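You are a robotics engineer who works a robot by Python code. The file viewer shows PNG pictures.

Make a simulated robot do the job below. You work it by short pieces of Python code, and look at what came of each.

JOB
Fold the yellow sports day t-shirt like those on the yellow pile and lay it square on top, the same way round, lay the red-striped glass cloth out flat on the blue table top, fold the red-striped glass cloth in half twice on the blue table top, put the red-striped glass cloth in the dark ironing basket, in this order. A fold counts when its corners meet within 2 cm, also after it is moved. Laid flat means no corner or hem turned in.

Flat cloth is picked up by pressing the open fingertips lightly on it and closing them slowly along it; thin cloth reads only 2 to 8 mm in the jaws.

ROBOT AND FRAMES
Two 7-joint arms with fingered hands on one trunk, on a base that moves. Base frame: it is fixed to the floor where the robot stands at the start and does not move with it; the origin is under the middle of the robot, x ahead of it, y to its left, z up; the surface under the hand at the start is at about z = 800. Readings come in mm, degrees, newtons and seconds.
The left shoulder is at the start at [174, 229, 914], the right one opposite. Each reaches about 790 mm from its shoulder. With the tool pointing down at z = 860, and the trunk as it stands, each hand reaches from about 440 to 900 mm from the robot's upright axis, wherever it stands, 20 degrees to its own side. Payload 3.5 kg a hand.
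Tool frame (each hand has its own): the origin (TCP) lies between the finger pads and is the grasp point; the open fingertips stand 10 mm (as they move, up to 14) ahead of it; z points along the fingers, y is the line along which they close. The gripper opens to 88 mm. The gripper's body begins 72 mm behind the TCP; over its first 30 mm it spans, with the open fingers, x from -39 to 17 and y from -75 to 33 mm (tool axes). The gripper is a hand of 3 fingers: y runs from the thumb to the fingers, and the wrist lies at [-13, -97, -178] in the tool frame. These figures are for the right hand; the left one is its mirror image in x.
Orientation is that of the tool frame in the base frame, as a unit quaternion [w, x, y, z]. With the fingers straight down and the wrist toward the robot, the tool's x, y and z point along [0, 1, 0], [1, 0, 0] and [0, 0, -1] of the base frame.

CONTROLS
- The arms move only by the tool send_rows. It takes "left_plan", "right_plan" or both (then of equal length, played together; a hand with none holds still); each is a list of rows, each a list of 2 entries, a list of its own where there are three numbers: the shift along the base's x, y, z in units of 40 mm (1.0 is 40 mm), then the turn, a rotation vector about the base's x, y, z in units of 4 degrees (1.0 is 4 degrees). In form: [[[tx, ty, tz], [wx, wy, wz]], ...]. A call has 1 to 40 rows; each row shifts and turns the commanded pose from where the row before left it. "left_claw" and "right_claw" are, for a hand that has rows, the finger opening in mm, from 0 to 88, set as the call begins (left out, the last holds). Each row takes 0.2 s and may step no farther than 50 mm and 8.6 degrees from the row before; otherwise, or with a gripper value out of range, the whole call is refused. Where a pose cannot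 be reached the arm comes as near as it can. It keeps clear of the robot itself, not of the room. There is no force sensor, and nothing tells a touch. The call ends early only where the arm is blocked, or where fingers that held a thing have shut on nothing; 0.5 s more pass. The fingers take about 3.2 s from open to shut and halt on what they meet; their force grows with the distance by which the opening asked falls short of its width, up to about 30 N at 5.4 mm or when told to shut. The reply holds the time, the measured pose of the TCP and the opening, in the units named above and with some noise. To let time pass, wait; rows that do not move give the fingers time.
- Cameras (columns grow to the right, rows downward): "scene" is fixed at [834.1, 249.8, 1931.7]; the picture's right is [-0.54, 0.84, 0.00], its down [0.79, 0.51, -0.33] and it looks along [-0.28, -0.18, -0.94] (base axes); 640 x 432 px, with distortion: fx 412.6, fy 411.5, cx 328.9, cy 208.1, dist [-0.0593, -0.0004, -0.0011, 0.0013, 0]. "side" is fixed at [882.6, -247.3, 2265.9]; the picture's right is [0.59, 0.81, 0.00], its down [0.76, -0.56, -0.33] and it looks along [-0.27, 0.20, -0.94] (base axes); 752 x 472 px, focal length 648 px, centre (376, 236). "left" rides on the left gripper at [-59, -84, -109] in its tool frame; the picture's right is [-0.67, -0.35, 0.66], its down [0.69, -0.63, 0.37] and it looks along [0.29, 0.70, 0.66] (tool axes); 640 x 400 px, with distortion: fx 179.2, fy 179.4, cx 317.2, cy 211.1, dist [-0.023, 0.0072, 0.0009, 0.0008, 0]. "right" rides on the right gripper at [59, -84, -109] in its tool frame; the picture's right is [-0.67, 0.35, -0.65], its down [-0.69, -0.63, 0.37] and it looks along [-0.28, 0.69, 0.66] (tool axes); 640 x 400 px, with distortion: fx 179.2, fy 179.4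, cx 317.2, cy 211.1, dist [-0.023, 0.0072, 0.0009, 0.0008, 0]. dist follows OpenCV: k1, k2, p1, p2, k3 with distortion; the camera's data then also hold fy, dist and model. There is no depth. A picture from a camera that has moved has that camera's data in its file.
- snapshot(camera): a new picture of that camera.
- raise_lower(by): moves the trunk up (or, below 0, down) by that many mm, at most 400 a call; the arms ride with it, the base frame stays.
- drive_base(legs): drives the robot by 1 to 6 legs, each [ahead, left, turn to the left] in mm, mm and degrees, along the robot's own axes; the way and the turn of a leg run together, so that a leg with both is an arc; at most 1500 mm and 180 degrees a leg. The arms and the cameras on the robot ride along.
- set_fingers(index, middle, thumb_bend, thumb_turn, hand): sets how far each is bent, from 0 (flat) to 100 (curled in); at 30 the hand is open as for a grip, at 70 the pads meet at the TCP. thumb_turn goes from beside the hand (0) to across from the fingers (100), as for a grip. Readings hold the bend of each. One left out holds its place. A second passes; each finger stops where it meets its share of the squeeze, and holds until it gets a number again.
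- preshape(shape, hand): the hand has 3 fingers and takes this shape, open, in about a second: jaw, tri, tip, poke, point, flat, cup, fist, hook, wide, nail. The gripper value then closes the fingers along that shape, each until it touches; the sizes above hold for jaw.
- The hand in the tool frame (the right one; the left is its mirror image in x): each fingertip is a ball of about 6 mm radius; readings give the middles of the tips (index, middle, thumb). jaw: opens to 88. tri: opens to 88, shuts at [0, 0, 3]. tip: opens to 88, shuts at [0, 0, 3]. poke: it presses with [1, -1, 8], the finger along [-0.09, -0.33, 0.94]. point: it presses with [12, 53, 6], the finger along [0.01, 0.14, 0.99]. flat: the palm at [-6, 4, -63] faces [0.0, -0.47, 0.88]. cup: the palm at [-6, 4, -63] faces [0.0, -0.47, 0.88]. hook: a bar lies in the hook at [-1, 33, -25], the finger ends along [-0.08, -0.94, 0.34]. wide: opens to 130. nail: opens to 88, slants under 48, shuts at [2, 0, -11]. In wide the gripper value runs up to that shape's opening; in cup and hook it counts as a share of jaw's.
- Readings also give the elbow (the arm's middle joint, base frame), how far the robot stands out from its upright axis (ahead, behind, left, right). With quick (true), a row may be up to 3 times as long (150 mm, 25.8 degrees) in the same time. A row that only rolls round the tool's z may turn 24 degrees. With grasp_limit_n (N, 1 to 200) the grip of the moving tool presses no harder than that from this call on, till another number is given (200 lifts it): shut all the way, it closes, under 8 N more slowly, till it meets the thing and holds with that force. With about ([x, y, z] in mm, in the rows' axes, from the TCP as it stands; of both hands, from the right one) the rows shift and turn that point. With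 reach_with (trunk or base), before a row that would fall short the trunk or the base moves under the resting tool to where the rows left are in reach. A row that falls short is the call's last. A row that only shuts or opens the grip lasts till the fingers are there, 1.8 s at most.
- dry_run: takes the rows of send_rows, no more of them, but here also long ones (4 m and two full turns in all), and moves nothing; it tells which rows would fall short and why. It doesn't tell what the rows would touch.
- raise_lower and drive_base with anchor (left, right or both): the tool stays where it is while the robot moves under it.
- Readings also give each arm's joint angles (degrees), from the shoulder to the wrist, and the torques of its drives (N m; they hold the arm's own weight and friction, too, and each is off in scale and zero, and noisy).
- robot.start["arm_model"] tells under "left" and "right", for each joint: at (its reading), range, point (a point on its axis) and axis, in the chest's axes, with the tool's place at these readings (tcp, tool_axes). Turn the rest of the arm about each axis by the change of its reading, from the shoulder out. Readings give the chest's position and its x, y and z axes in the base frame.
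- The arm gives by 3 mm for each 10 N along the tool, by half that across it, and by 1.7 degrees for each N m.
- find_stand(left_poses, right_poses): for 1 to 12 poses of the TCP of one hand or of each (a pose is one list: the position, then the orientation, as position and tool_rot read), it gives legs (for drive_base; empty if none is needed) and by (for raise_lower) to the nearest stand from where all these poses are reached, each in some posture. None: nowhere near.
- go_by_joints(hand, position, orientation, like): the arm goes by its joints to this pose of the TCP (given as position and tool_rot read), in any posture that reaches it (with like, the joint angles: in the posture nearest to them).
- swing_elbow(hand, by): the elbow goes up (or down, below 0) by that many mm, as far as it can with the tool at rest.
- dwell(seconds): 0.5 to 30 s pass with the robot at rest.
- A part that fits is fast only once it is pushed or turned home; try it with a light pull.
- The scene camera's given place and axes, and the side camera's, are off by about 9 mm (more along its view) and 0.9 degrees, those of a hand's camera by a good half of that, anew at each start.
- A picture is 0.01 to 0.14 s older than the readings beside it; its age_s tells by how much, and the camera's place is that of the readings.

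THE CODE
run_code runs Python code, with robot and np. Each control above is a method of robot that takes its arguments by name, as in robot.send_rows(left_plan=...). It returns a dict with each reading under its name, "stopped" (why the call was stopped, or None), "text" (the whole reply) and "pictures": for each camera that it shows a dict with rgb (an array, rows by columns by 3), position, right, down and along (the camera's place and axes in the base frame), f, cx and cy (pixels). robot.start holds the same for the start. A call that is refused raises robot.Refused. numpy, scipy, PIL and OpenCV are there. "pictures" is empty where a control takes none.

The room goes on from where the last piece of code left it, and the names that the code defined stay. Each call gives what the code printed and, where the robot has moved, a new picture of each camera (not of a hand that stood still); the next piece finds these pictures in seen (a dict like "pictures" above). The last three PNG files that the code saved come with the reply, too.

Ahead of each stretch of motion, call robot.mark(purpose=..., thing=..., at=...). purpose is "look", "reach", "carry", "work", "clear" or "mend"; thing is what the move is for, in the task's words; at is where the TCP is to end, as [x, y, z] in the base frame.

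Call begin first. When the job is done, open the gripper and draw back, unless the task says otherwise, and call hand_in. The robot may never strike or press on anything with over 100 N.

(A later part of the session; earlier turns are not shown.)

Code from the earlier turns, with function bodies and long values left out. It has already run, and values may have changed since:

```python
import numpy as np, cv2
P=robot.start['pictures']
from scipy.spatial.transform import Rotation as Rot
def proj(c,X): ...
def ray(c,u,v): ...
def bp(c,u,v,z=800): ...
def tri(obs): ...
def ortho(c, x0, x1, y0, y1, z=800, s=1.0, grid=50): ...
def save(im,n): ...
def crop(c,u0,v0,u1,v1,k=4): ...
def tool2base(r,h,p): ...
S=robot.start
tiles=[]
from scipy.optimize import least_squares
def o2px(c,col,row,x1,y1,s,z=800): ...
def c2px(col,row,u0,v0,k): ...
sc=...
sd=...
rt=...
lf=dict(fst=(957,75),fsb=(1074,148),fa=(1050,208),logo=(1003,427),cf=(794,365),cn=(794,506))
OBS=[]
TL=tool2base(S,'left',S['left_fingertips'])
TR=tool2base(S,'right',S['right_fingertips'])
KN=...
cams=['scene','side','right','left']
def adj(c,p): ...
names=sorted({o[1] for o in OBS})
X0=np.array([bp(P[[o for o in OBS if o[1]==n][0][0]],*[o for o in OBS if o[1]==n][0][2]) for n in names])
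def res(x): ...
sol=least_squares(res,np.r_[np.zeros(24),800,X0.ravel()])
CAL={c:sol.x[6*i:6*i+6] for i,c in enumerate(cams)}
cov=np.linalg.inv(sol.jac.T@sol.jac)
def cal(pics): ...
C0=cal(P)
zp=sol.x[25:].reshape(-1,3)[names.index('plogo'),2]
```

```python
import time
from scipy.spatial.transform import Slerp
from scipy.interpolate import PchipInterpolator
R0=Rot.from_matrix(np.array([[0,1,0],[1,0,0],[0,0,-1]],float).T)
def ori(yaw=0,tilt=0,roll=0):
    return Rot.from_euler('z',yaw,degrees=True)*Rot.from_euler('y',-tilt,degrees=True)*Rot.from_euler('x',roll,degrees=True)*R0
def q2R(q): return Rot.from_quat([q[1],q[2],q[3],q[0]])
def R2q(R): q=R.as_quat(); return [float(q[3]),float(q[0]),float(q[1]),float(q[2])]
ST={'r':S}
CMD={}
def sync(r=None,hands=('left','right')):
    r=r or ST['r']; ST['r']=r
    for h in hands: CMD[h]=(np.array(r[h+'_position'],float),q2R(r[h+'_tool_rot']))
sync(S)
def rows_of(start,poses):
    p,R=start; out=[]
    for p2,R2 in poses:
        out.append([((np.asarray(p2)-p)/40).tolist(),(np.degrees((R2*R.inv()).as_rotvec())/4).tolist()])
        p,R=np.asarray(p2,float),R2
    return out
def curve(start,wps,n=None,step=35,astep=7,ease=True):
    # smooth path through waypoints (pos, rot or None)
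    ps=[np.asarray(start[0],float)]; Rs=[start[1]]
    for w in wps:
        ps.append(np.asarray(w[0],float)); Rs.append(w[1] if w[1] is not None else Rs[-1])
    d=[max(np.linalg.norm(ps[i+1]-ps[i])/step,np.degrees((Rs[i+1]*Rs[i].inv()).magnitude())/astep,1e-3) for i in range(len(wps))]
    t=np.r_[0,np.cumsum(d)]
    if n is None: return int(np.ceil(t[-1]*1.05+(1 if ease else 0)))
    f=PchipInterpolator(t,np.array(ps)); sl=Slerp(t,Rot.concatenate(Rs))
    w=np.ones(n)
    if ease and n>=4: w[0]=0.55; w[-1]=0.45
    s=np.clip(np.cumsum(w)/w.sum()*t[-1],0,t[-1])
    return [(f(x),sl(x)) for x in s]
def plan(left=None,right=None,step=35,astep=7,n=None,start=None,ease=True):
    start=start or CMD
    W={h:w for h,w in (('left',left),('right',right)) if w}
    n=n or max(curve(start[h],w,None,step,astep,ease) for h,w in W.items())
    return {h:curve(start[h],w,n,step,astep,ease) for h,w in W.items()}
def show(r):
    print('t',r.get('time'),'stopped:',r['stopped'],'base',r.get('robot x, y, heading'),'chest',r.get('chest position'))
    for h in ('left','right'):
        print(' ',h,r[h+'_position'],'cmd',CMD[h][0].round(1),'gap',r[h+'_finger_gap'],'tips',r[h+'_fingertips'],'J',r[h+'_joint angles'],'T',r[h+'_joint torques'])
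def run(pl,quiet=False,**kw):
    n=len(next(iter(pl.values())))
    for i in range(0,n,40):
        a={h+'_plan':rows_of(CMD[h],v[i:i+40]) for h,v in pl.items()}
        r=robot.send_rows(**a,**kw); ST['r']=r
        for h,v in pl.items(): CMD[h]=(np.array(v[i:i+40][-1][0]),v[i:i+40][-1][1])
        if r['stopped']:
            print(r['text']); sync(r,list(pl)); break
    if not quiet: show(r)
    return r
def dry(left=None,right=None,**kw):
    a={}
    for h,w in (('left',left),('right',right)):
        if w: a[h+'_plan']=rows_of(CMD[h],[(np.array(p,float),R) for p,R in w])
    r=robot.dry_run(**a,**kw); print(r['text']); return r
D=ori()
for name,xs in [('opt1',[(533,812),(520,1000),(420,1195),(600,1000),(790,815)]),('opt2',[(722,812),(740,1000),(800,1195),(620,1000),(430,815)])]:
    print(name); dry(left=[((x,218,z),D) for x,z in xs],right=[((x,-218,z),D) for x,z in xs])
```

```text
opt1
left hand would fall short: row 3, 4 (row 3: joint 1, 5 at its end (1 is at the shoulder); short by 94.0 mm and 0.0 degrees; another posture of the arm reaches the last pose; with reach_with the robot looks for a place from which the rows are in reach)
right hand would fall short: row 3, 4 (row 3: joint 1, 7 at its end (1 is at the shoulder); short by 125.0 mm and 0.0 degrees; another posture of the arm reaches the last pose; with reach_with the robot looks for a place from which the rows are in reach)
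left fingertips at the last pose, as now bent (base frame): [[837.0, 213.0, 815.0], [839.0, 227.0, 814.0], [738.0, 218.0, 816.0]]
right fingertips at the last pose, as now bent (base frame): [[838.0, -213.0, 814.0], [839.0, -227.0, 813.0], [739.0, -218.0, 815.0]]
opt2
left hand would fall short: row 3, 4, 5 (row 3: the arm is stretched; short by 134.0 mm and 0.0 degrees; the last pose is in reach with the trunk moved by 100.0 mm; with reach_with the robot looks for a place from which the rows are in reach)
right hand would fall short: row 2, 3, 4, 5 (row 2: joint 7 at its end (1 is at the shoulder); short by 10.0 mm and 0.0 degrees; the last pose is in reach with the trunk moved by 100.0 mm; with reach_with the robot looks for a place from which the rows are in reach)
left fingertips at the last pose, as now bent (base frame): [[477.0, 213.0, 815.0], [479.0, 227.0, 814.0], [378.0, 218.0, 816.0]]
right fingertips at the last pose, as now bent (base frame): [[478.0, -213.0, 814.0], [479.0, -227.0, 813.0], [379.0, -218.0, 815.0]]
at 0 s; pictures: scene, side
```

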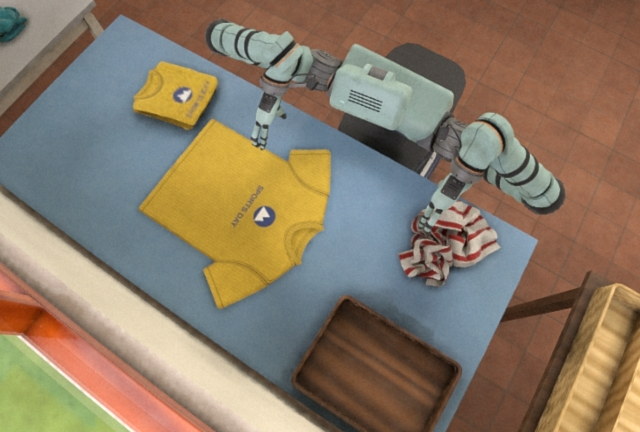

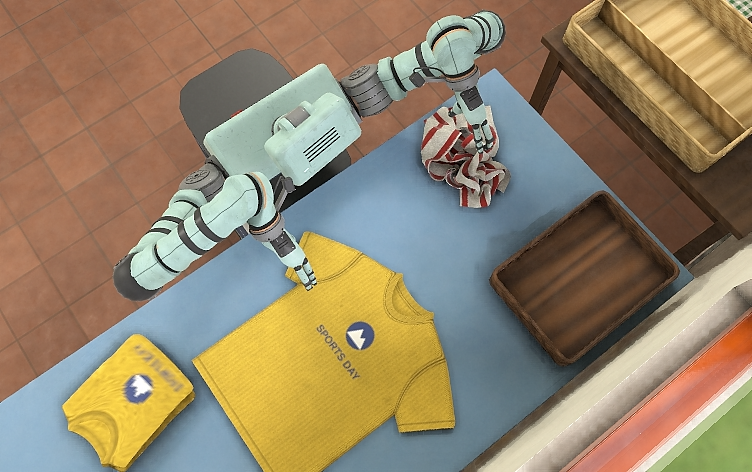

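```python
def pose(p,R): return [float(v) for v in p]+R2q(R)
for name,xs in [('opt1',[(533,812,0),(520,1000,0),(440,1195,0),(600,1000,0),(800,815,0)]),('opt1t',[(533,812,0),(520,1000,15),(440,1195,35),(600,1000,15),(800,815,0)]),('opt2',[(722,812,0),(740,1000,15),(800,1195,35),(620,1000,15),(430,815,0)])]:
    r=robot.find_stand(left_poses=[pose((x,-8,z),ori(0,t)) for x,z,t in xs],right_poses=[pose((x,-445,z),ori(0,t)) for x,z,t in xs])
    print(name,r['text'])
AM=S['arm_model']
def fk(h,q):
    m=AM[h]; R=np.eye(3); t=np.zeros(3); axs=[];pts=[]
    for i in range(7):
        a=np.array(m['axis'][i]); a=a/np.linalg.norm(a); p=np.array(m['point'][i])
        axs.append(R@a); pts.append(R@p+t)
        Ri=Rot.from_rotvec(a*np.radians(q[i]-m['at'][i])).as_matrix()
        t=R@(p-Ri@p)+t; R=R@Ri
    return R@np.array(m['tcp'])+t, R@np.array(m['tool_axes']).T, np.array(axs),np.array(pts)
for h in ('left','right'):
    p,R,_,pts=fk(h,S[h+'_joint angles']); A=np.array(S['chest axes']).T
    print(A@p+S['chest position'],(pts@A.T+S['chest position']).round())
```

```text
opt1 legs: [[75.0, -150.0, 0.0]]
by: 100.0
opt1t legs: [[75.0, -225.0, 0.0]]
by: 0.0
opt2 legs: [[150.0, -450.0, 0.0]]
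by: 200.0
[ 461.89579595  267.13110837 1095.27843596] [[ 151.  173.  884.]
 [ 174.  229.  914.]
 [ 205.  304.  953.]
 [ 285.  465. 1068.]
 [ 318.  419. 1145.]
 [ 364.  280. 1273.]
 [ 398.  280. 1229.]]
[ 475.17921589 -164.15584175 1045.97411999] [[ 151. -173.  884.]
 [ 176. -229.  913.]
 [ 219. -293.  958.]
 [ 331. -424. 1084.]
 [ 357. -352. 1143.]
 [ 378. -177. 1224.]
 [ 411. -177. 1180.]]
at 0 s; pictures: scene, side
```

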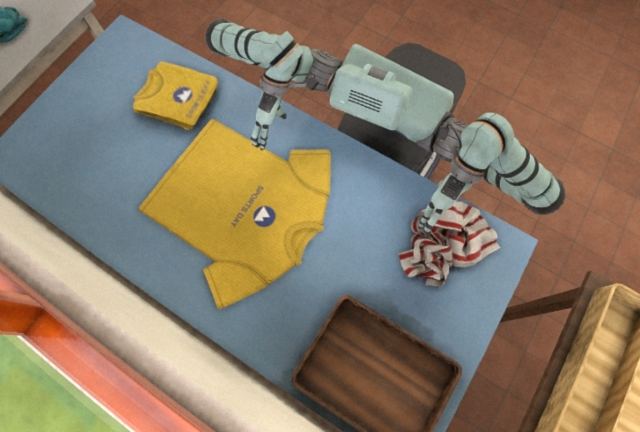

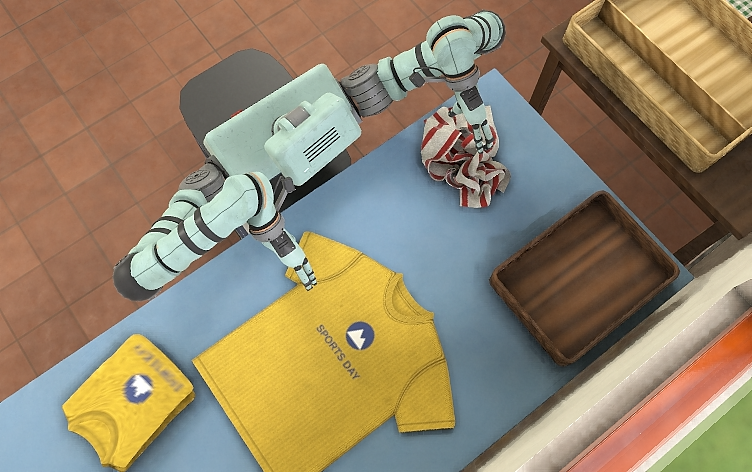

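```python
def chestA(pitch,head=0): return (Rot.from_euler('z',head,degrees=True)*Rot.from_euler('y',pitch,degrees=True)).as_matrix()
def ik(h,p,R,q0,cp,A,it=60):
    pt=A.T@(np.asarray(p,float)-cp); Rt=A.T@R.as_matrix()
    rg=np.array(AM[h]['range']); q=np.array(q0,float); mid=rg.mean(1); hw=(rg[:,1]-rg[:,0])/2
    for k in range(it):
        pp,RR,ax,pts=fk(h,q)
        e=np.r_[pt-pp,200*Rot.from_matrix(Rt@RR.T).as_rotvec()]
        J=np.vstack([np.cross(ax,pp-pts).T,200*ax.T])
        u=(q-mid)/hw; g=-0.05*u**5
        act=np.ones(7)
        for _ in range(3):
            Jm=J*act; Ji=Jm.T@np.linalg.inv(Jm@Jm.T+100*np.eye(6))
            dq=Ji@e+(np.eye(7)-Ji@Jm)@(g*act)*(k<it-8)
            bad=((q>=rg[:,1]-1e-6)&(dq>0))|((q<=rg[:,0]+1e-6)&(dq<0))
            if not bad.any(): break
            act[bad]=0
        dq=np.degrees(dq); dq*=min(1,8/np.abs(dq).max())
        q=np.clip(q+dq,rg[:,0],rg[:,1])
    return q,np.linalg.norm(e[:3]),np.degrees(np.linalg.norm(e[3:])/200)
def simpath(h,wps,cp,A,q0=None,pr=True):
    q=np.array(q0 if q0 is not None else ST['r'][h+'_joint angles'],float); worst=0
    for p,R in wps:
        q,e,a=ik(h,p,R,q,np.array(cp,float),A); worst=max(worst,e+3*a)
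        if pr: print('  ',h,np.round(p),q.round(),round(e,1),round(a,1))
    return worst
xs=[(480,1040,0),(533,812,0),(520,1000,10),(430,1195,25),(600,1000,10),(790,815,0),(600,900,0),(410,812,0)]
for cp,pit in [((120,0,902),29),((120,0,1050),29),((80,0,1050),15),((40,0,1100),5)]:
    print(cp,pit)
    simpath('right',[((x,-218,z),ori(0,t)) for x,z,t in xs],cp,chestA(pit))
```

```text
(120, 0, 902) 29
   right [ 480 -218 1040] [ 158.   89.  -71.  114. -123.  130. -166.] 0.0 0.0
   right [ 533 -218  812] [ 124.   95.  -76.  137. -132.   91. -132.] 0.0 0.0
   right [ 520 -218 1000] [ 146.   92.  -66.  123. -127.  114. -154.] 0.0 0.0
   right [ 430 -218 1195] [ 170.   85.  -59.  108. -140.  137. -172.] 12.2 5.2
   right [ 600 -218 1000] [ 144.   85.  -74.  109. -128.  104. -156.] 0.0 0.0
   right [ 790 -218  815] [ 128.   60.  -92.   67. -114.   70. -160.] 0.0 0.0
   right [ 600 -218  900] [ 141.   87.  -85.  114. -122.   94. -148.] 0.0 0.0
   right [ 410 -218  812] [  76.   74.   -4.  144. -158.  157. -172.] 32.9 9.4
(120, 0, 1050) 29
   right [ 480 -218 1040] [ 130.   98.  -61.  138. -122.  108. -142.] 0.0 0.0
   right [ 533 -218  812] [  99.   87.  -82.  138. -159.   81. -115.] 0.0 0.0
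   right [ 520 -218 1000] [ 117.   98.  -61.  143. -137.   96. -131.] 0.0 0.0
   right [ 430 -218 1195] [ 150.   97.  -48.  136. -130.  128. -153.] 0.0 0.0
   right [ 600 -218 1000] [ 123.   90.  -73.  127. -139.   88. -135.] 0.0 0.0
   right [ 790 -218  815] [ 114.   57.  -94.   69. -120.   54. -144.] 0.0 0.0
   right [ 600 -218  900] [ 125.   86.  -94.  124. -137.   76. -126.] 0.0 0.0
   right [ 410 -218  812] [ 154.   79. -147.  144. -146.   57.  -91.] 49.7 12.8
(80, 0, 1050) 15
   right [ 480 -218 1040] [ 121.   92.  -74.  132. -121.   97. -140.] 0.0 0.0
   right [ 533 -218  812] [  94.   79.  -92.  129. -155.   73. -112.] 0.0 0.0
   right [ 520 -218 1000] [ 117.   92.  -83.  136. -137.   85. -126.] 0.0 0.0
   right [ 430 -218 1195] [ 139.   97.  -61.  135. -126.  110. -146.] 0.0 0.0
   right [ 600 -218 1000] [ 116.   83.  -86.  119. -135.   77. -131.] 0.0 0.0
   right [ 790 -218  815] [ 100.   43.  -96.   49. -107.   49. -157.] 0.0 0.0
   right [ 600 -218  900] [ 116.   77. -102.  115. -131.   66. -124.] 0.0 0.0
   right [ 410 -218  812] [ 137.   69. -147.  144. -160.   57.  -75.] 27.2 6.2
(40, 0, 1100) 5
   right [ 480 -218 1040] [ 107.   86.  -83.  129. -127.   85. -133.] 0.0 0.0
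   right [ 533 -218  812] [  82.   68.  -97.  116. -158.   64. -108.] 0.0 0.0
   right [ 520 -218 1000] [ 105.   83.  -93.  130. -145.   74. -117.] 0.0 0.0
   right [ 430 -218 1195] [ 127.   97.  -75.  140. -130.   94. -133.] 0.0 0.0
   right [ 600 -218 1000] [ 105.   74.  -96.  111. -138.   65. -123.] 0.0 0.0
   right [ 790 -218  815] [  85.   24.  -98.   19.  -90.   41. -172.] 12.3 3.1
   right [ 600 -218  900] [ 105.   65. -111.  103. -131.   52. -116.] 0.0 0.0
   right [ 410 -218  812] [  79.   78.  -98.  138. -164.   74. -105.] 9.5 5.7
at 0 s; pictures: none, as the robot has not moved
```

```python
robot.mark(purpose='reach',thing='yellow sports day t-shirt',at=[536,-445,812])
r=robot.raise_lower(by=150,anchor='both'); sync(r); print(r['text'])
r=robot.drive_base(legs=[[0,-228,0]]); sync(r); print(r['text'])
```

```text
time: 2.9
left_position: [466.9, 267.5, 1091.5]
left_tool_rot: [-0.001, 0.706, 0.708, -0.002]
left_finger_gap: 87.7
left_shape: jaw
left_bend: [30.0, 30.0, 30.0, 97.0]
left_fingertips: [[-4.3, 48.3, 1.7], [9.5, 50.9, 3.3], [0.3, -49.6, 1.0]]
left_joint angles: [113.4, 97.2, -69.3, 125.0, 119.3, -95.5, 85.6]
left_joint torques: [8.1, -0.02, 4.95, -2.53, -0.16, -0.04, 0.04]
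left_elbow: [193.0, 499.0, 1205.0]
right_position: [480.1, -163.7, 1041.6]
right_tool_rot: [-0.001, 0.707, 0.707, -0.002]
right_finger_gap: 87.7
right_shape: jaw
right_bend: [30.0, 30.0, 30.0, 97.0]
right_fingertips: [[5.2, 49.1, 2.3], [-9.3, 49.7, 3.1], [-0.4, -49.9, 0.7]]
right_joint angles: [112.3, 77.3, -72.2, 127.4, -131.3, 99.3, -132.8]
right_joint torques: [8.55, 1.64, 6.67, -2.44, -0.23, -0.11, -0.03]
right_elbow: [284.0, -447.0, 1203.0]
trunk travel left (down, up): [-164.0, 290.0]
robot x, y, heading: [-1.6, 2.7, -0.2]
stands out: [540.0, 230.0, 570.0, 510.0]
chest position: [39.7, 0.4, 1083.5]
chest axes: [[0.9749, -0.0001, -0.2227], [0.0, 1.0, -0.0004], [0.2227, 0.0004, 0.9749]]
time: 5.1
left_position: [467.3, 36.1, 1092.6]
left_tool_rot: [-0.001, 0.707, 0.707, -0.001]
left_finger_gap: 87.7
left_shape: jaw
left_bend: [30.0, 30.0, 30.0, 97.0]
left_fingertips: [[-4.3, 48.3, 1.7], [9.5, 50.9, 3.3], [0.3, -49.6, 1.0]]
left_joint angles: [113.6, 97.2, -69.2, 124.9, 119.4, -95.6, 85.7]
left_joint torques: [7.73, 0.42, 4.8, -2.33, -0.24, -0.01, 0.06]
left_elbow: [194.0, 269.0, 1205.0]
right_position: [480.0, -395.0, 1042.2]
right_tool_rot: [-0.001, 0.708, 0.707, -0.001]
right_finger_gap: 87.7
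right_shape: jaw
right_bend: [30.0, 30.0, 30.0, 97.0]
right_fingertips: [[5.2, 49.1, 2.3], [-9.3, 49.7, 3.1], [-0.4, -49.9, 0.7]]
right_joint angles: [112.4, 77.4, -72.1, 127.4, -131.2, 99.3, -132.8]
right_joint torques: [8.0, 1.47, 6.62, -2.02, -0.3, -0.25, 0.04]
right_elbow: [283.0, -676.0, 1204.0]
trunk travel left (down, up): [-165.0, 290.0]
robot x, y, heading: [-2.2, -228.8, 0.1]
stands out: [540.0, 230.0, 570.0, 510.0]
chest position: [40.1, -230.3, 1083.4]
chest axes: [[0.9748, -0.0009, -0.2231], [0.0011, 1.0, 0.0011], [0.2231, -0.0013, 0.9748]]
at 5 s; pictures: scene, right, left, side
```

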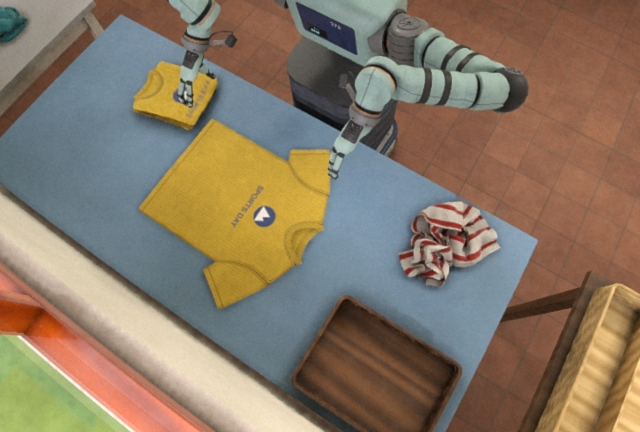

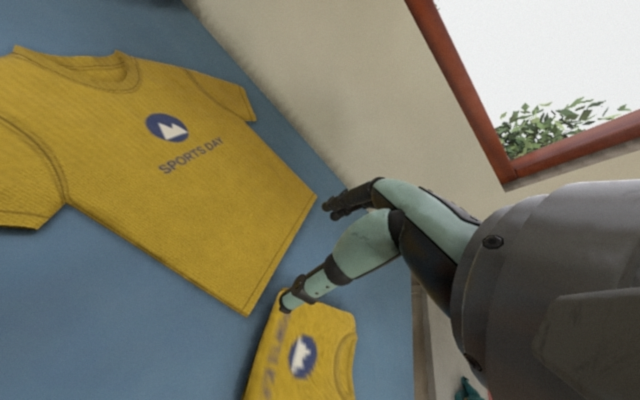

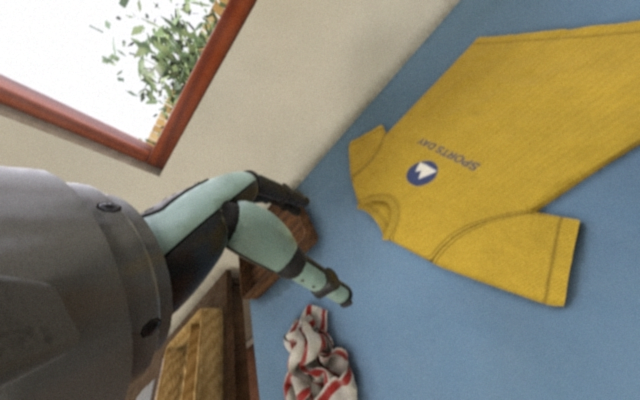

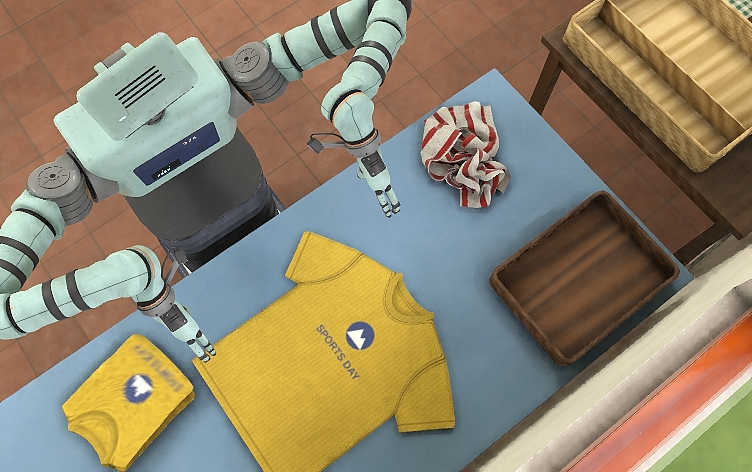

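```python
C=cal(seen); C1=C
xs=[(533,812,0),(520,1000,10),(410,1195,20),(600,1000,10),(790,812,10)]
dry(left=[((x,-8,z),ori(0,t)) for x,z,t in xs],right=[((x,-445,z),ori(0,t)) for x,z,t in xs])
save(np.hstack([ortho(C['right'],300,950,-780,80,z=803,s=1),ortho(C['left'],300,950,-500,200,z=803,s=1)]),'a.png')
save(np.hstack([crop(C['side'],405,90,525,220,6),crop(C['scene'],388,180,508,310,6)]),'b.png')
```

```text
every row is in reach
left fingertips at the last pose, as now bent (base frame): [[837.0, -12.0, 820.0], [839.0, 2.0, 819.0], [740.0, -7.0, 803.0]]
right fingertips at the last pose, as now bent (base frame): [[837.0, -439.0, 820.0], [839.0, -453.0, 819.0], [740.0, -444.0, 804.0]]
at 5 s; pictures: scene, side, a.png, b.png
```

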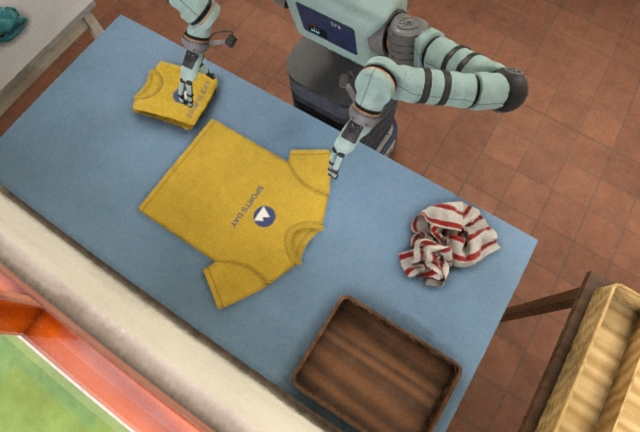

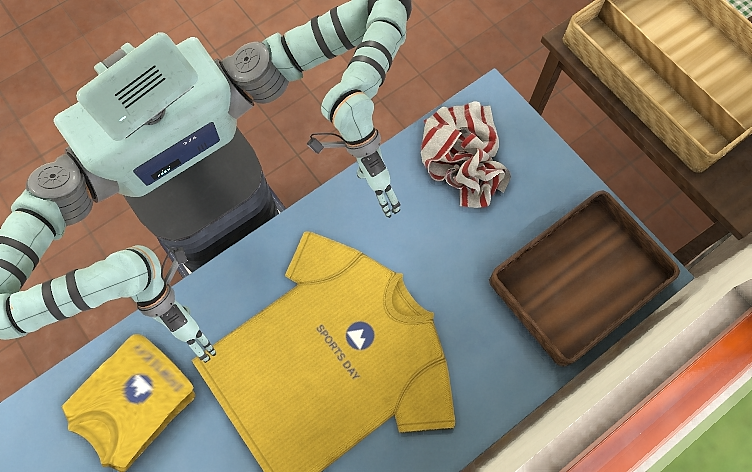

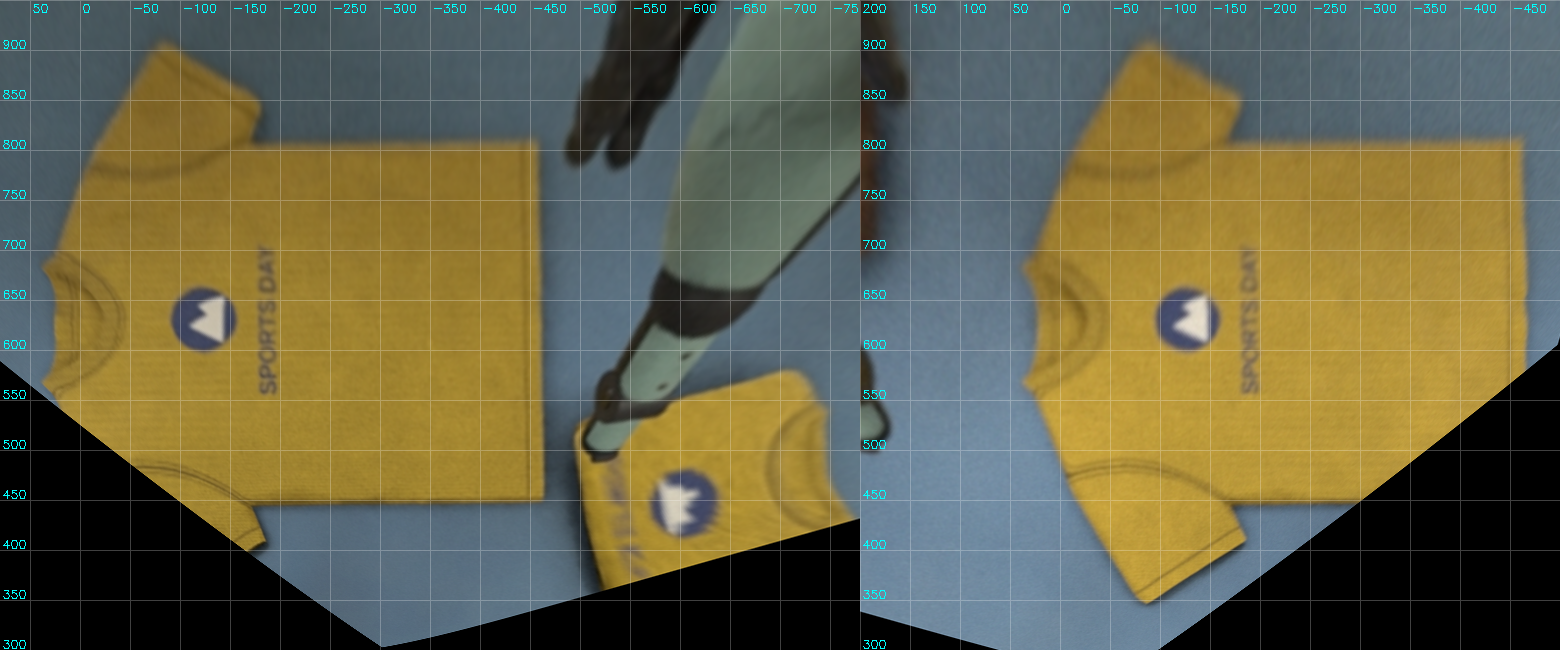

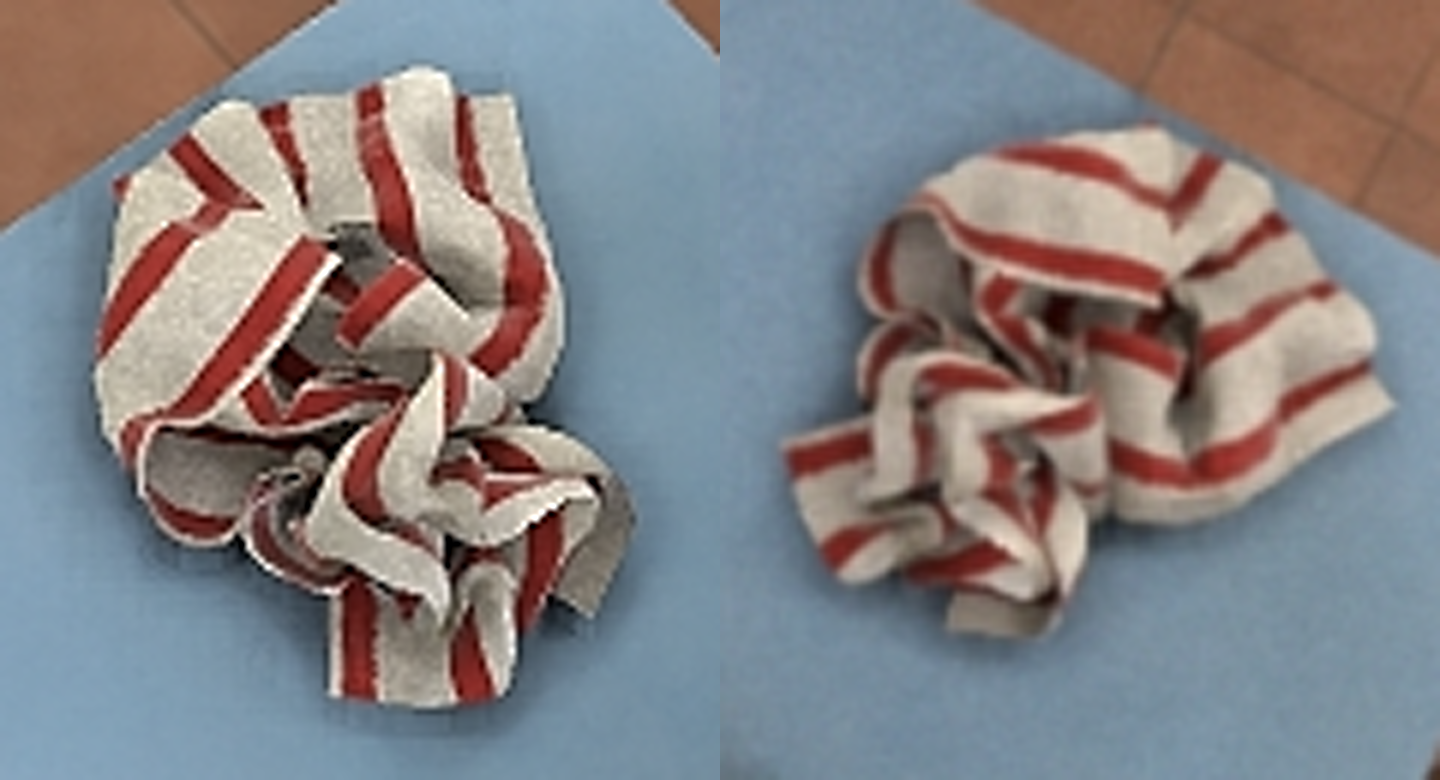

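```python
robot.mark(purpose='reach',thing='yellow sports day t-shirt',at=[536,-445,812])
r=run(plan(left=[((531,-8,826),D)],right=[((536,-445,826),D)],step=35),left_claw=45,right_claw=45)
print(r['text'])
```

```text
t 8.3 stopped: None base [-2.2, -228.6, 0.1] chest [40.9, -229.0, 1082.4]
  left [530.4, -6.6, 827.2] cmd [531.  -8. 826.] gap 43.7 tips [[-5.1, 27.7, 2.9], [8.7, 27.8, 3.2], [0.2, -28.9, 2.9]] J [82.6, 75.0, -82.0, 120.8, 65.0, -72.1, 100.9] T [11.52, 4.57, 5.64, 0.11, -0.21, -0.11, 0.02]
  right [535.4, -443.6, 825.9] cmd [ 536. -445.  826.] gap 44.4 tips [[4.7, 28.3, 2.8], [-8.4, 28.3, 2.9], [-0.5, -28.4, 0.5]] J [83.2, 73.0, -82.1, 119.4, -155.1, 72.9, -119.2] T [9.2, 4.06, 7.22, 0.41, -0.25, -0.15, -0.01]
time: 8.3
left_position: [530.4, -6.6, 827.2]
left_tool_rot: [-0.001, 0.707, 0.707, -0.001]
left_finger_gap: 43.7
left_shape: jaw
left_bend: [50.0, 50.0, 50.0, 100.0]
left_fingertips: [[-5.1, 27.7, 2.9], [8.7, 27.8, 3.2], [0.2, -28.9, 2.9]]
left_joint angles: [82.6, 75.0, -82.0, 120.8, 65.0, -72.1, 100.9]
left_joint torques: [11.52, 4.57, 5.64, 0.11, -0.21, -0.11, 0.02]
left_elbow: [290.0, 241.0, 1097.0]
right_position: [535.4, -443.6, 825.9]
right_tool_rot: [-0.001, 0.707, 0.707, -0.001]
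right_finger_gap: 44.4
right_shape: jaw
right_bend: [50.0, 50.0, 50.0, 100.0]
right_fingertips: [[4.7, 28.3, 2.8], [-8.4, 28.3, 2.9], [-0.5, -28.4, 0.5]]
right_joint angles: [83.2, 73.0, -82.1, 119.4, -155.1, 72.9, -119.2]
right_joint torques: [9.2, 4.06, 7.22, 0.41, -0.25, -0.15, -0.01]
right_elbow: [297.0, -693.0, 1094.0]
left joints allow a turn about the tool's z of: [40.0, -60.0]
right joints allow a turn about the tool's z of: [330.0, -40.0]
trunk travel left (down, up): [-165.0, 290.0]
robot x, y, heading: [-2.2, -228.6, 0.1]
stands out: [590.0, 230.0, 540.0, 530.0]
chest position: [40.9, -229.0, 1082.4]
chest axes: [[0.9744, -0.001, -0.2248], [0.001, 1.0, -0.0001], [0.2248, -0.0001, 0.9744]]
at 8 s; pictures: scene, right, left, side
```

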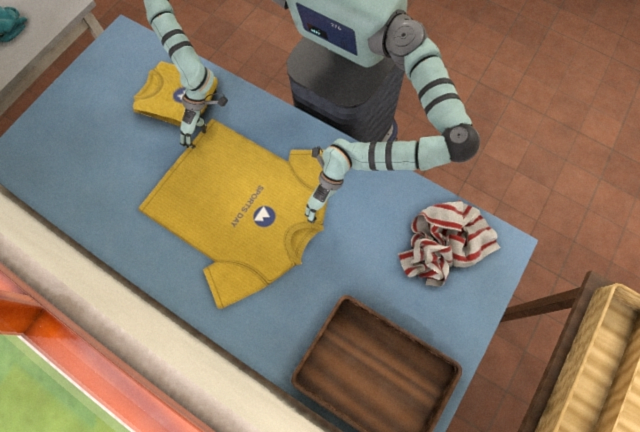

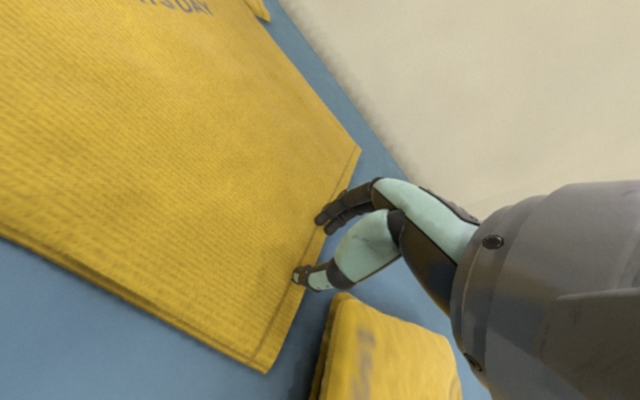

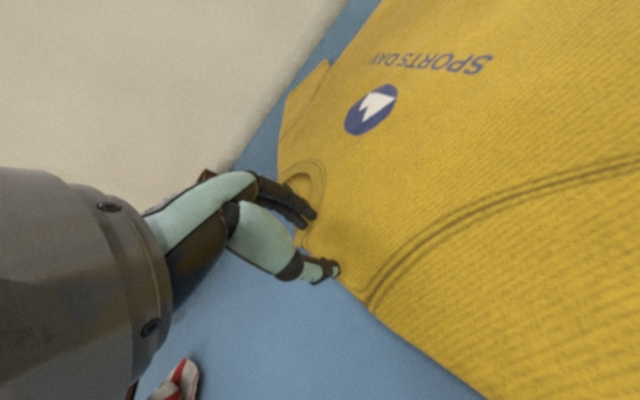

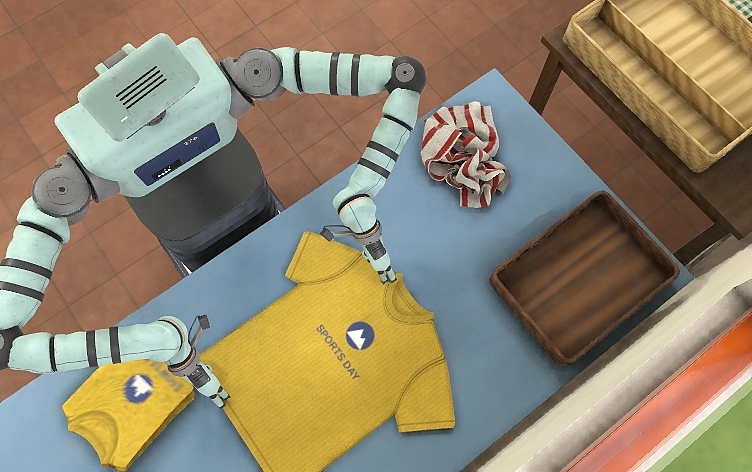

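```python
C2=cal(seen)
def marktips(im,r,x1,y1,s):
    for h in ('left','right'):
        for T in tool2base(r,h,r[h+'_fingertips']):
            cv2.circle(im,(int((y1-T[1])*s),int((x1-T[0])*s)),int(6*s),(255,0,255),1)
    return im
a=marktips(ortho(C2['right'],420,620,-520,-320,z=803,s=3,grid=20),r,620,-320,3)
b=marktips(ortho(C2['left'],420,620,-140,60,z=803,s=3,grid=20),r,620,60,3)
a1=marktips(ortho(C1['right'],420,620,-520,-320,z=803,s=3,grid=20),r,620,-320,3)
b1=marktips(ortho(C1['left'],420,620,-140,60,z=803,s=3,grid=20),r,620,60,3)
save(np.vstack([np.hstack([b,a]),np.hstack([b1,a1])]),'a.png')
print(C2['right']['position'],C2['left']['position'])
```

```text
[ 449.77154181 -382.43884636  940.0173625 ] [444.90239061 -65.69539805 935.36602053]
at 8 s; pictures: a.png
```

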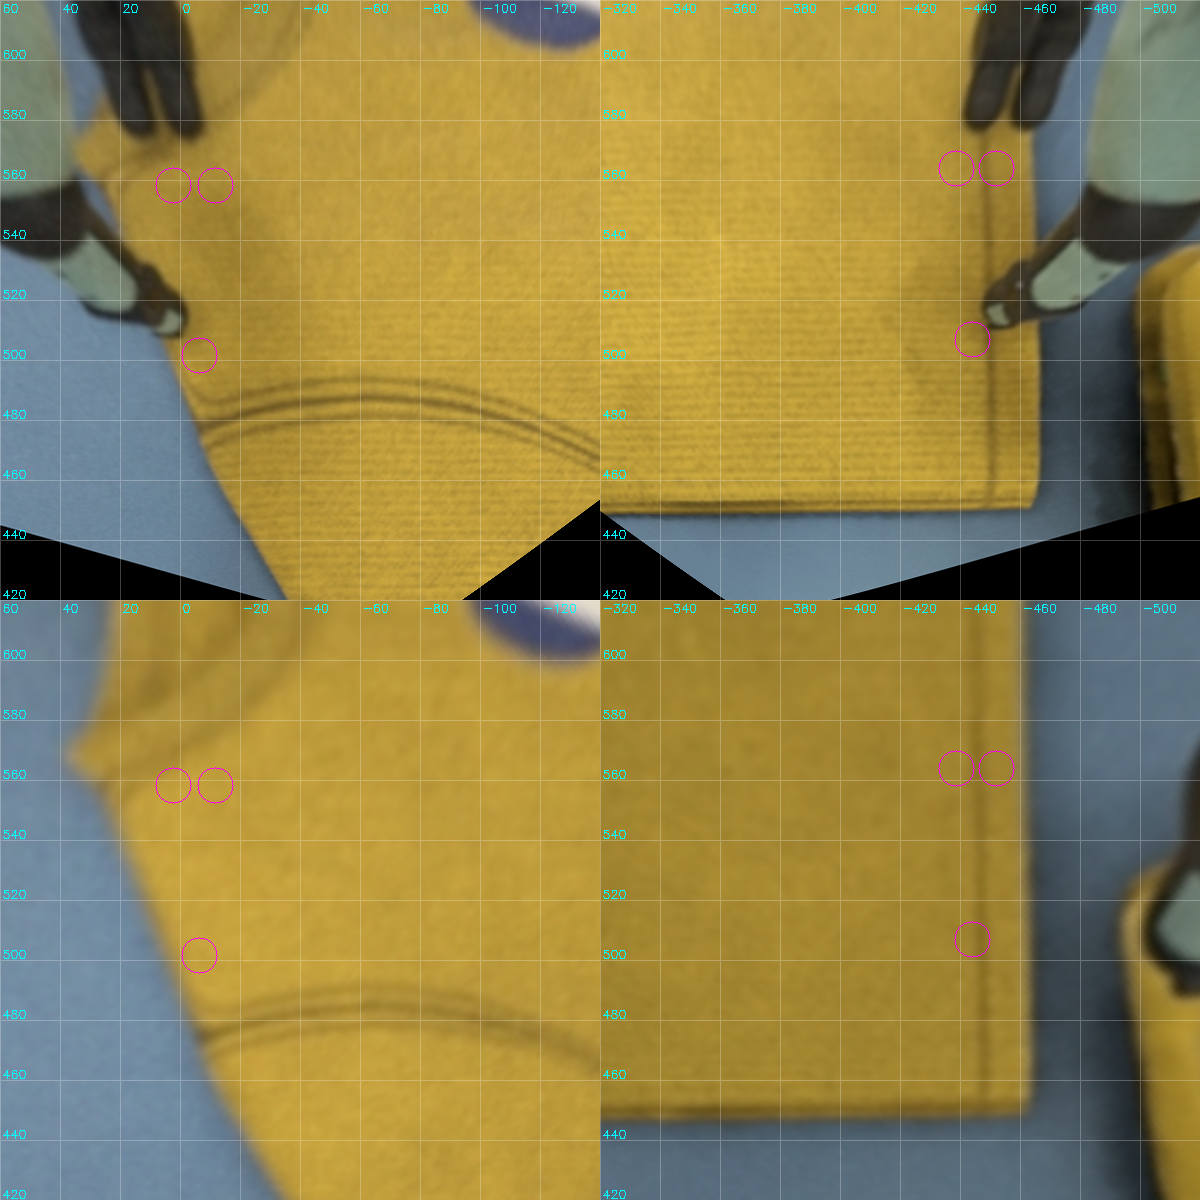

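```python
r=run(plan(left=[((531,-12,810),D)],right=[((536,-442,809.5),D)],n=3))
def zoomhand(pics,name='a.png',k=4):
    save(np.hstack([crop(pics['left'],230,150,410,320,k),crop(pics['right'],230,150,410,320,k)]),name)
print(r['left_tool_rot'],r['right_tool_rot'])
zoomhand(r['pictures'])
```

```text
t 9.4 stopped: None base [-2.2, -228.6, 0.1] chest [40.5, -229.0, 1082.5]
  left [529.2, -10.7, 812.4] cmd [531. -12. 810.] gap 43.7 tips [[-5.1, 27.7, 2.9], [8.7, 27.8, 3.2], [0.2, -28.9, 2.9]] J [80.8, 73.3, -82.3, 120.1, 62.4, -72.0, 102.3] T [10.59, 4.86, 5.31, 0.2, -0.23, 0.02, -0.01]
  right [535.8, -441.0, 811.0] cmd [ 536.  -442.   809.5] gap 44.4 tips [[4.7, 28.3, 2.8], [-8.4, 28.3, 2.9], [-1.5, -29.3, 1.7]] J [81.6, 71.4, -82.7, 118.4, -157.4, 72.2, -117.7] T [7.95, 2.87, 5.85, 0.73, 0.0, -0.12, 0.02]
[-0.001, 0.707, 0.707, -0.001] [-0.001, 0.707, 0.707, -0.001]
Traceback (most recent call last):
  File "code13", line 6, in <module>
    zoomhand(r['pictures'])
    ~~~~~~~~^^^^^^^^^^^^^^^
  File "code13", line 4, in zoomhand
    save(np.hstack([crop(pics['left'],230,150,410,320,k),crop(pics['right'],230,150,410,320,k)]),name)
                         ~~~~^^^^^^^^
KeyError: 'left'
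at 9 s; pictures: scene, right, left, side
```

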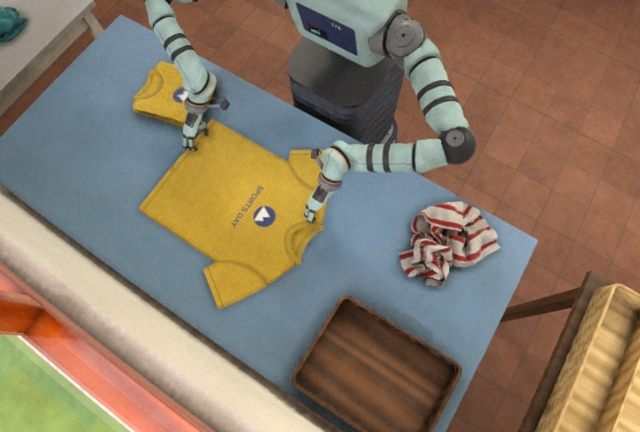

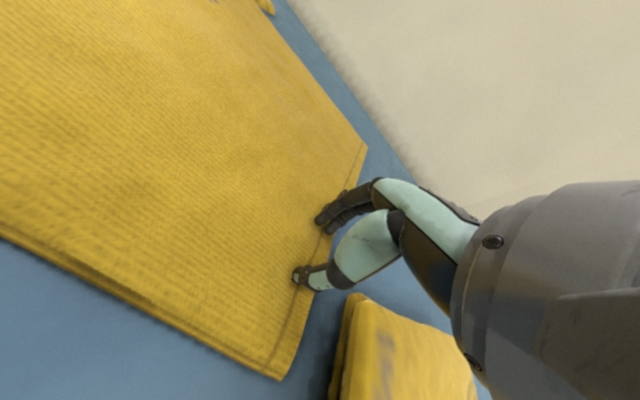

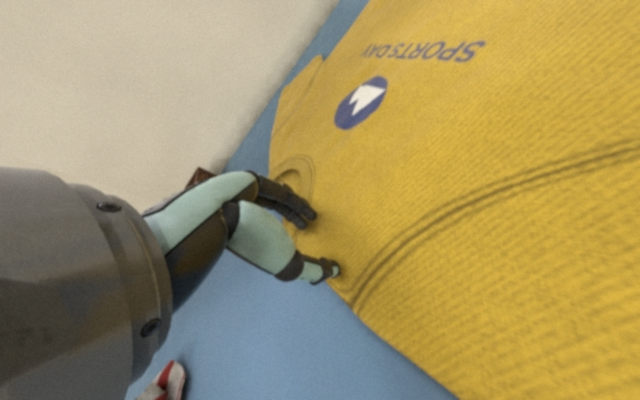

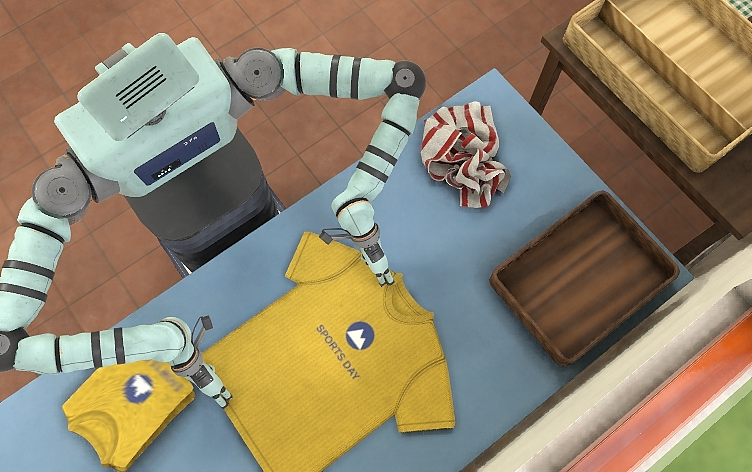

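```python
def snap(cams=('scene','side','left','right')):
    out={}
    for c in cams: out.update(robot.snapshot(camera=c)['pictures'])
    return cal(out)
def hold(hands,n,dz=0):
    return {h:[(CMD[h][0]+[0,0,dz*min(1,(i+1)/2)],CMD[h][1]) for i in range(n)] for h in hands}
r=run(hold(['left','right'],10,-1),left_claw=0,right_claw=0)
C=snap(); zoomhand(C)
```

```text
t 13.8 stopped: None base [-2.2, -228.6, 0.1] chest [39.4, -229.0, 1082.5]
  left [529.6, -11.4, 812.8] cmd [531. -12. 809.] gap 0.0 tips [[-6.4, 4.3, 4.3], [9.8, 3.0, 4.7], [0.6, -8.4, 4.2]] J [80.9, 73.0, -82.3, 119.8, 62.5, -72.0, 102.2] T [9.53, 5.14, 4.2, 0.07, -0.05, -0.23, -0.01]
  right [535.7, -440.5, 811.9] cmd [ 536.  -442.   808.5] gap 0.0 tips [[6.1, 1.4, 4.0], [-9.3, 3.6, 4.5], [0.1, -9.1, 3.8]] J [81.7, 71.3, -82.7, 118.2, -157.1, 72.2, -117.9] T [6.76, 3.35, 3.99, 0.41, 0.14, 0.13, -0.02]
at 14 s; pictures: scene, right, left, side, a.png
```

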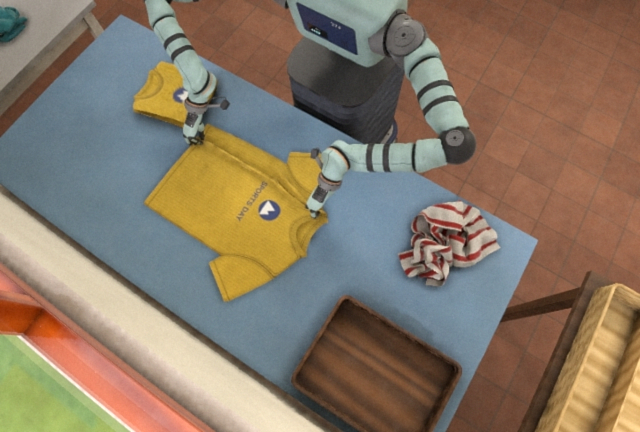

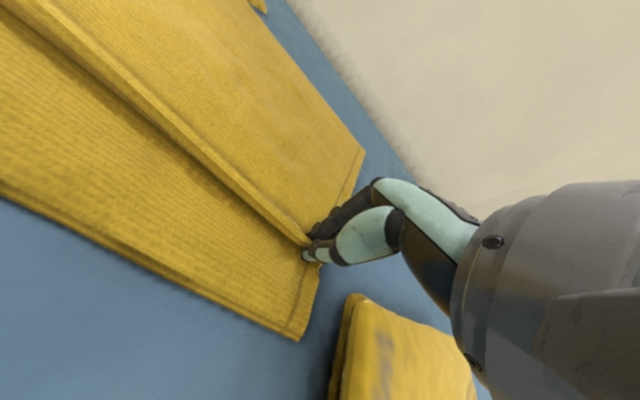

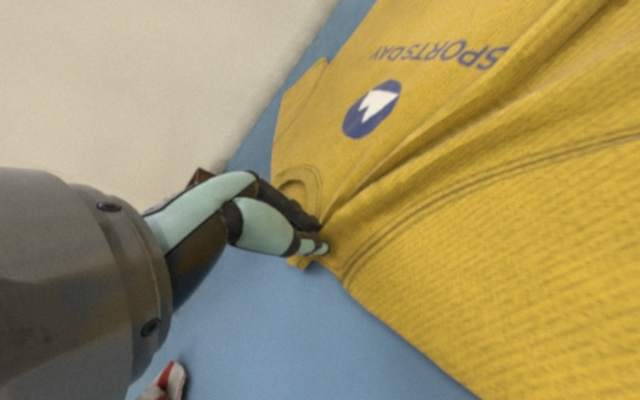

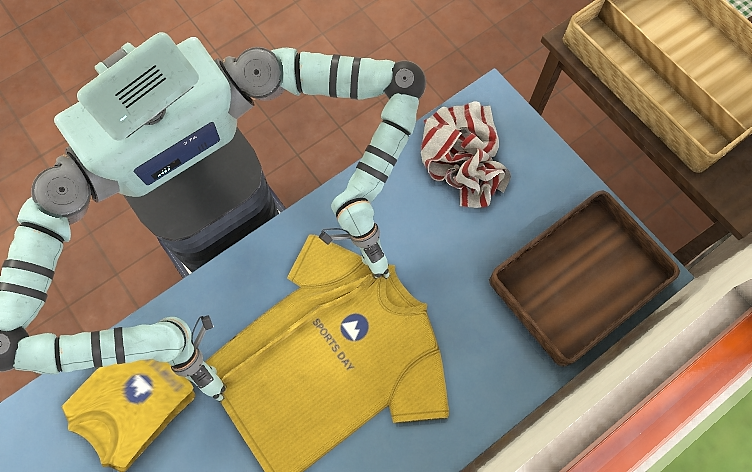

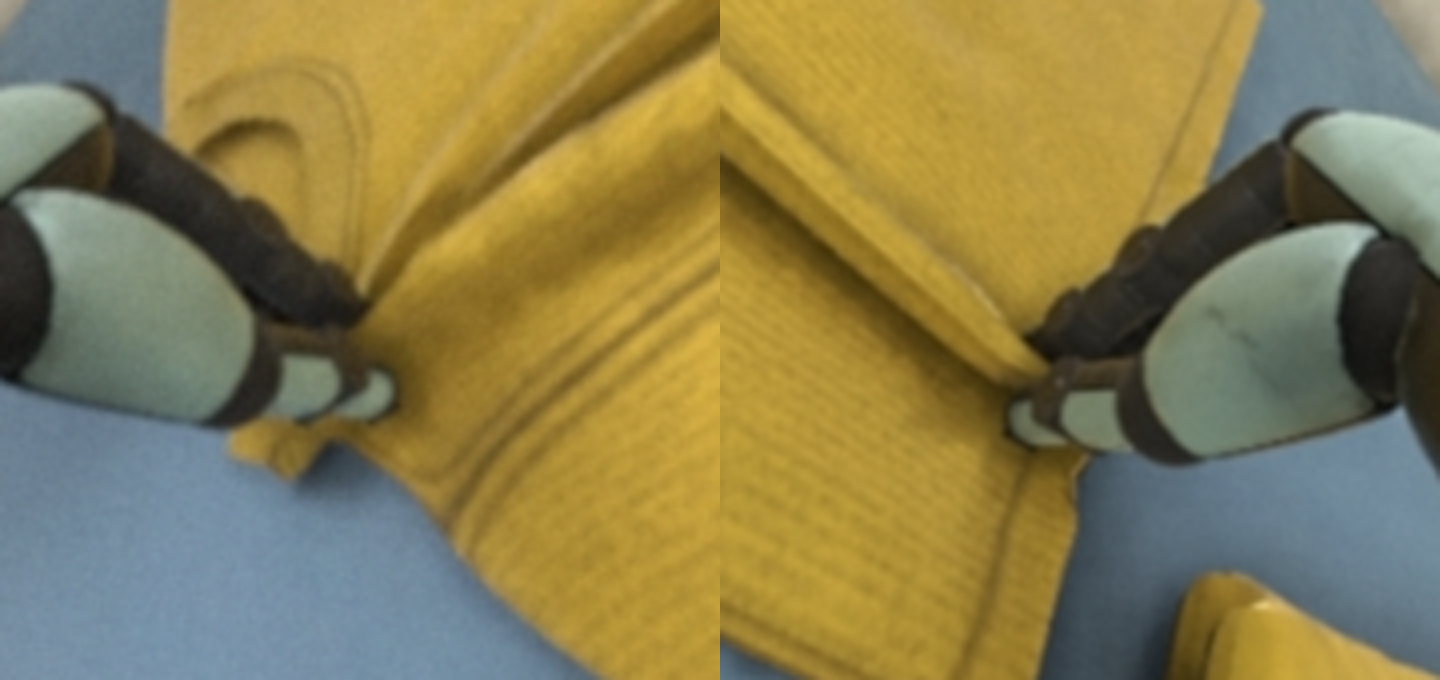

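```python
robot.mark(purpose='work',thing='yellow sports day t-shirt (turn over and fold the first side)',at=[795,-443,815])
r=run(plan(left=[((531,-11,850),D),((528,-10,930),ori(0,5))],right=[((536,-443,850),D),((533,-444,930),ori(0,5))],step=22))
C=snap(); zoomhand(C)
```

```text
t 16.6 stopped: None base [-2.2, -228.6, 0.1] chest [39.5, -229.0, 1086.1]
  left [527.3, -9.0, 932.2] cmd [528. -10. 930.] gap 0.0 tips [[-6.4, 4.3, 4.3], [10.4, 4.2, 5.3], [0.6, -8.4, 4.2]] J [92.5, 81.8, -77.2, 127.3, 76.8, -78.8, 100.5] T [10.11, 3.73, 5.51, -0.73, -0.35, -0.16, 0.02]
  right [531.5, -443.1, 931.8] cmd [ 533. -444.  930.] gap 0.0 tips [[6.0, 2.5, 4.2], [-9.3, 3.6, 4.5], [0.1, -9.1, 3.8]] J [93.0, 80.0, -77.4, 126.0, -147.9, 79.5, -124.4] T [8.75, 3.31, 7.17, -0.39, -0.33, -0.09, -0.04]
at 17 s; pictures: scene, right, left, side, a.png
```

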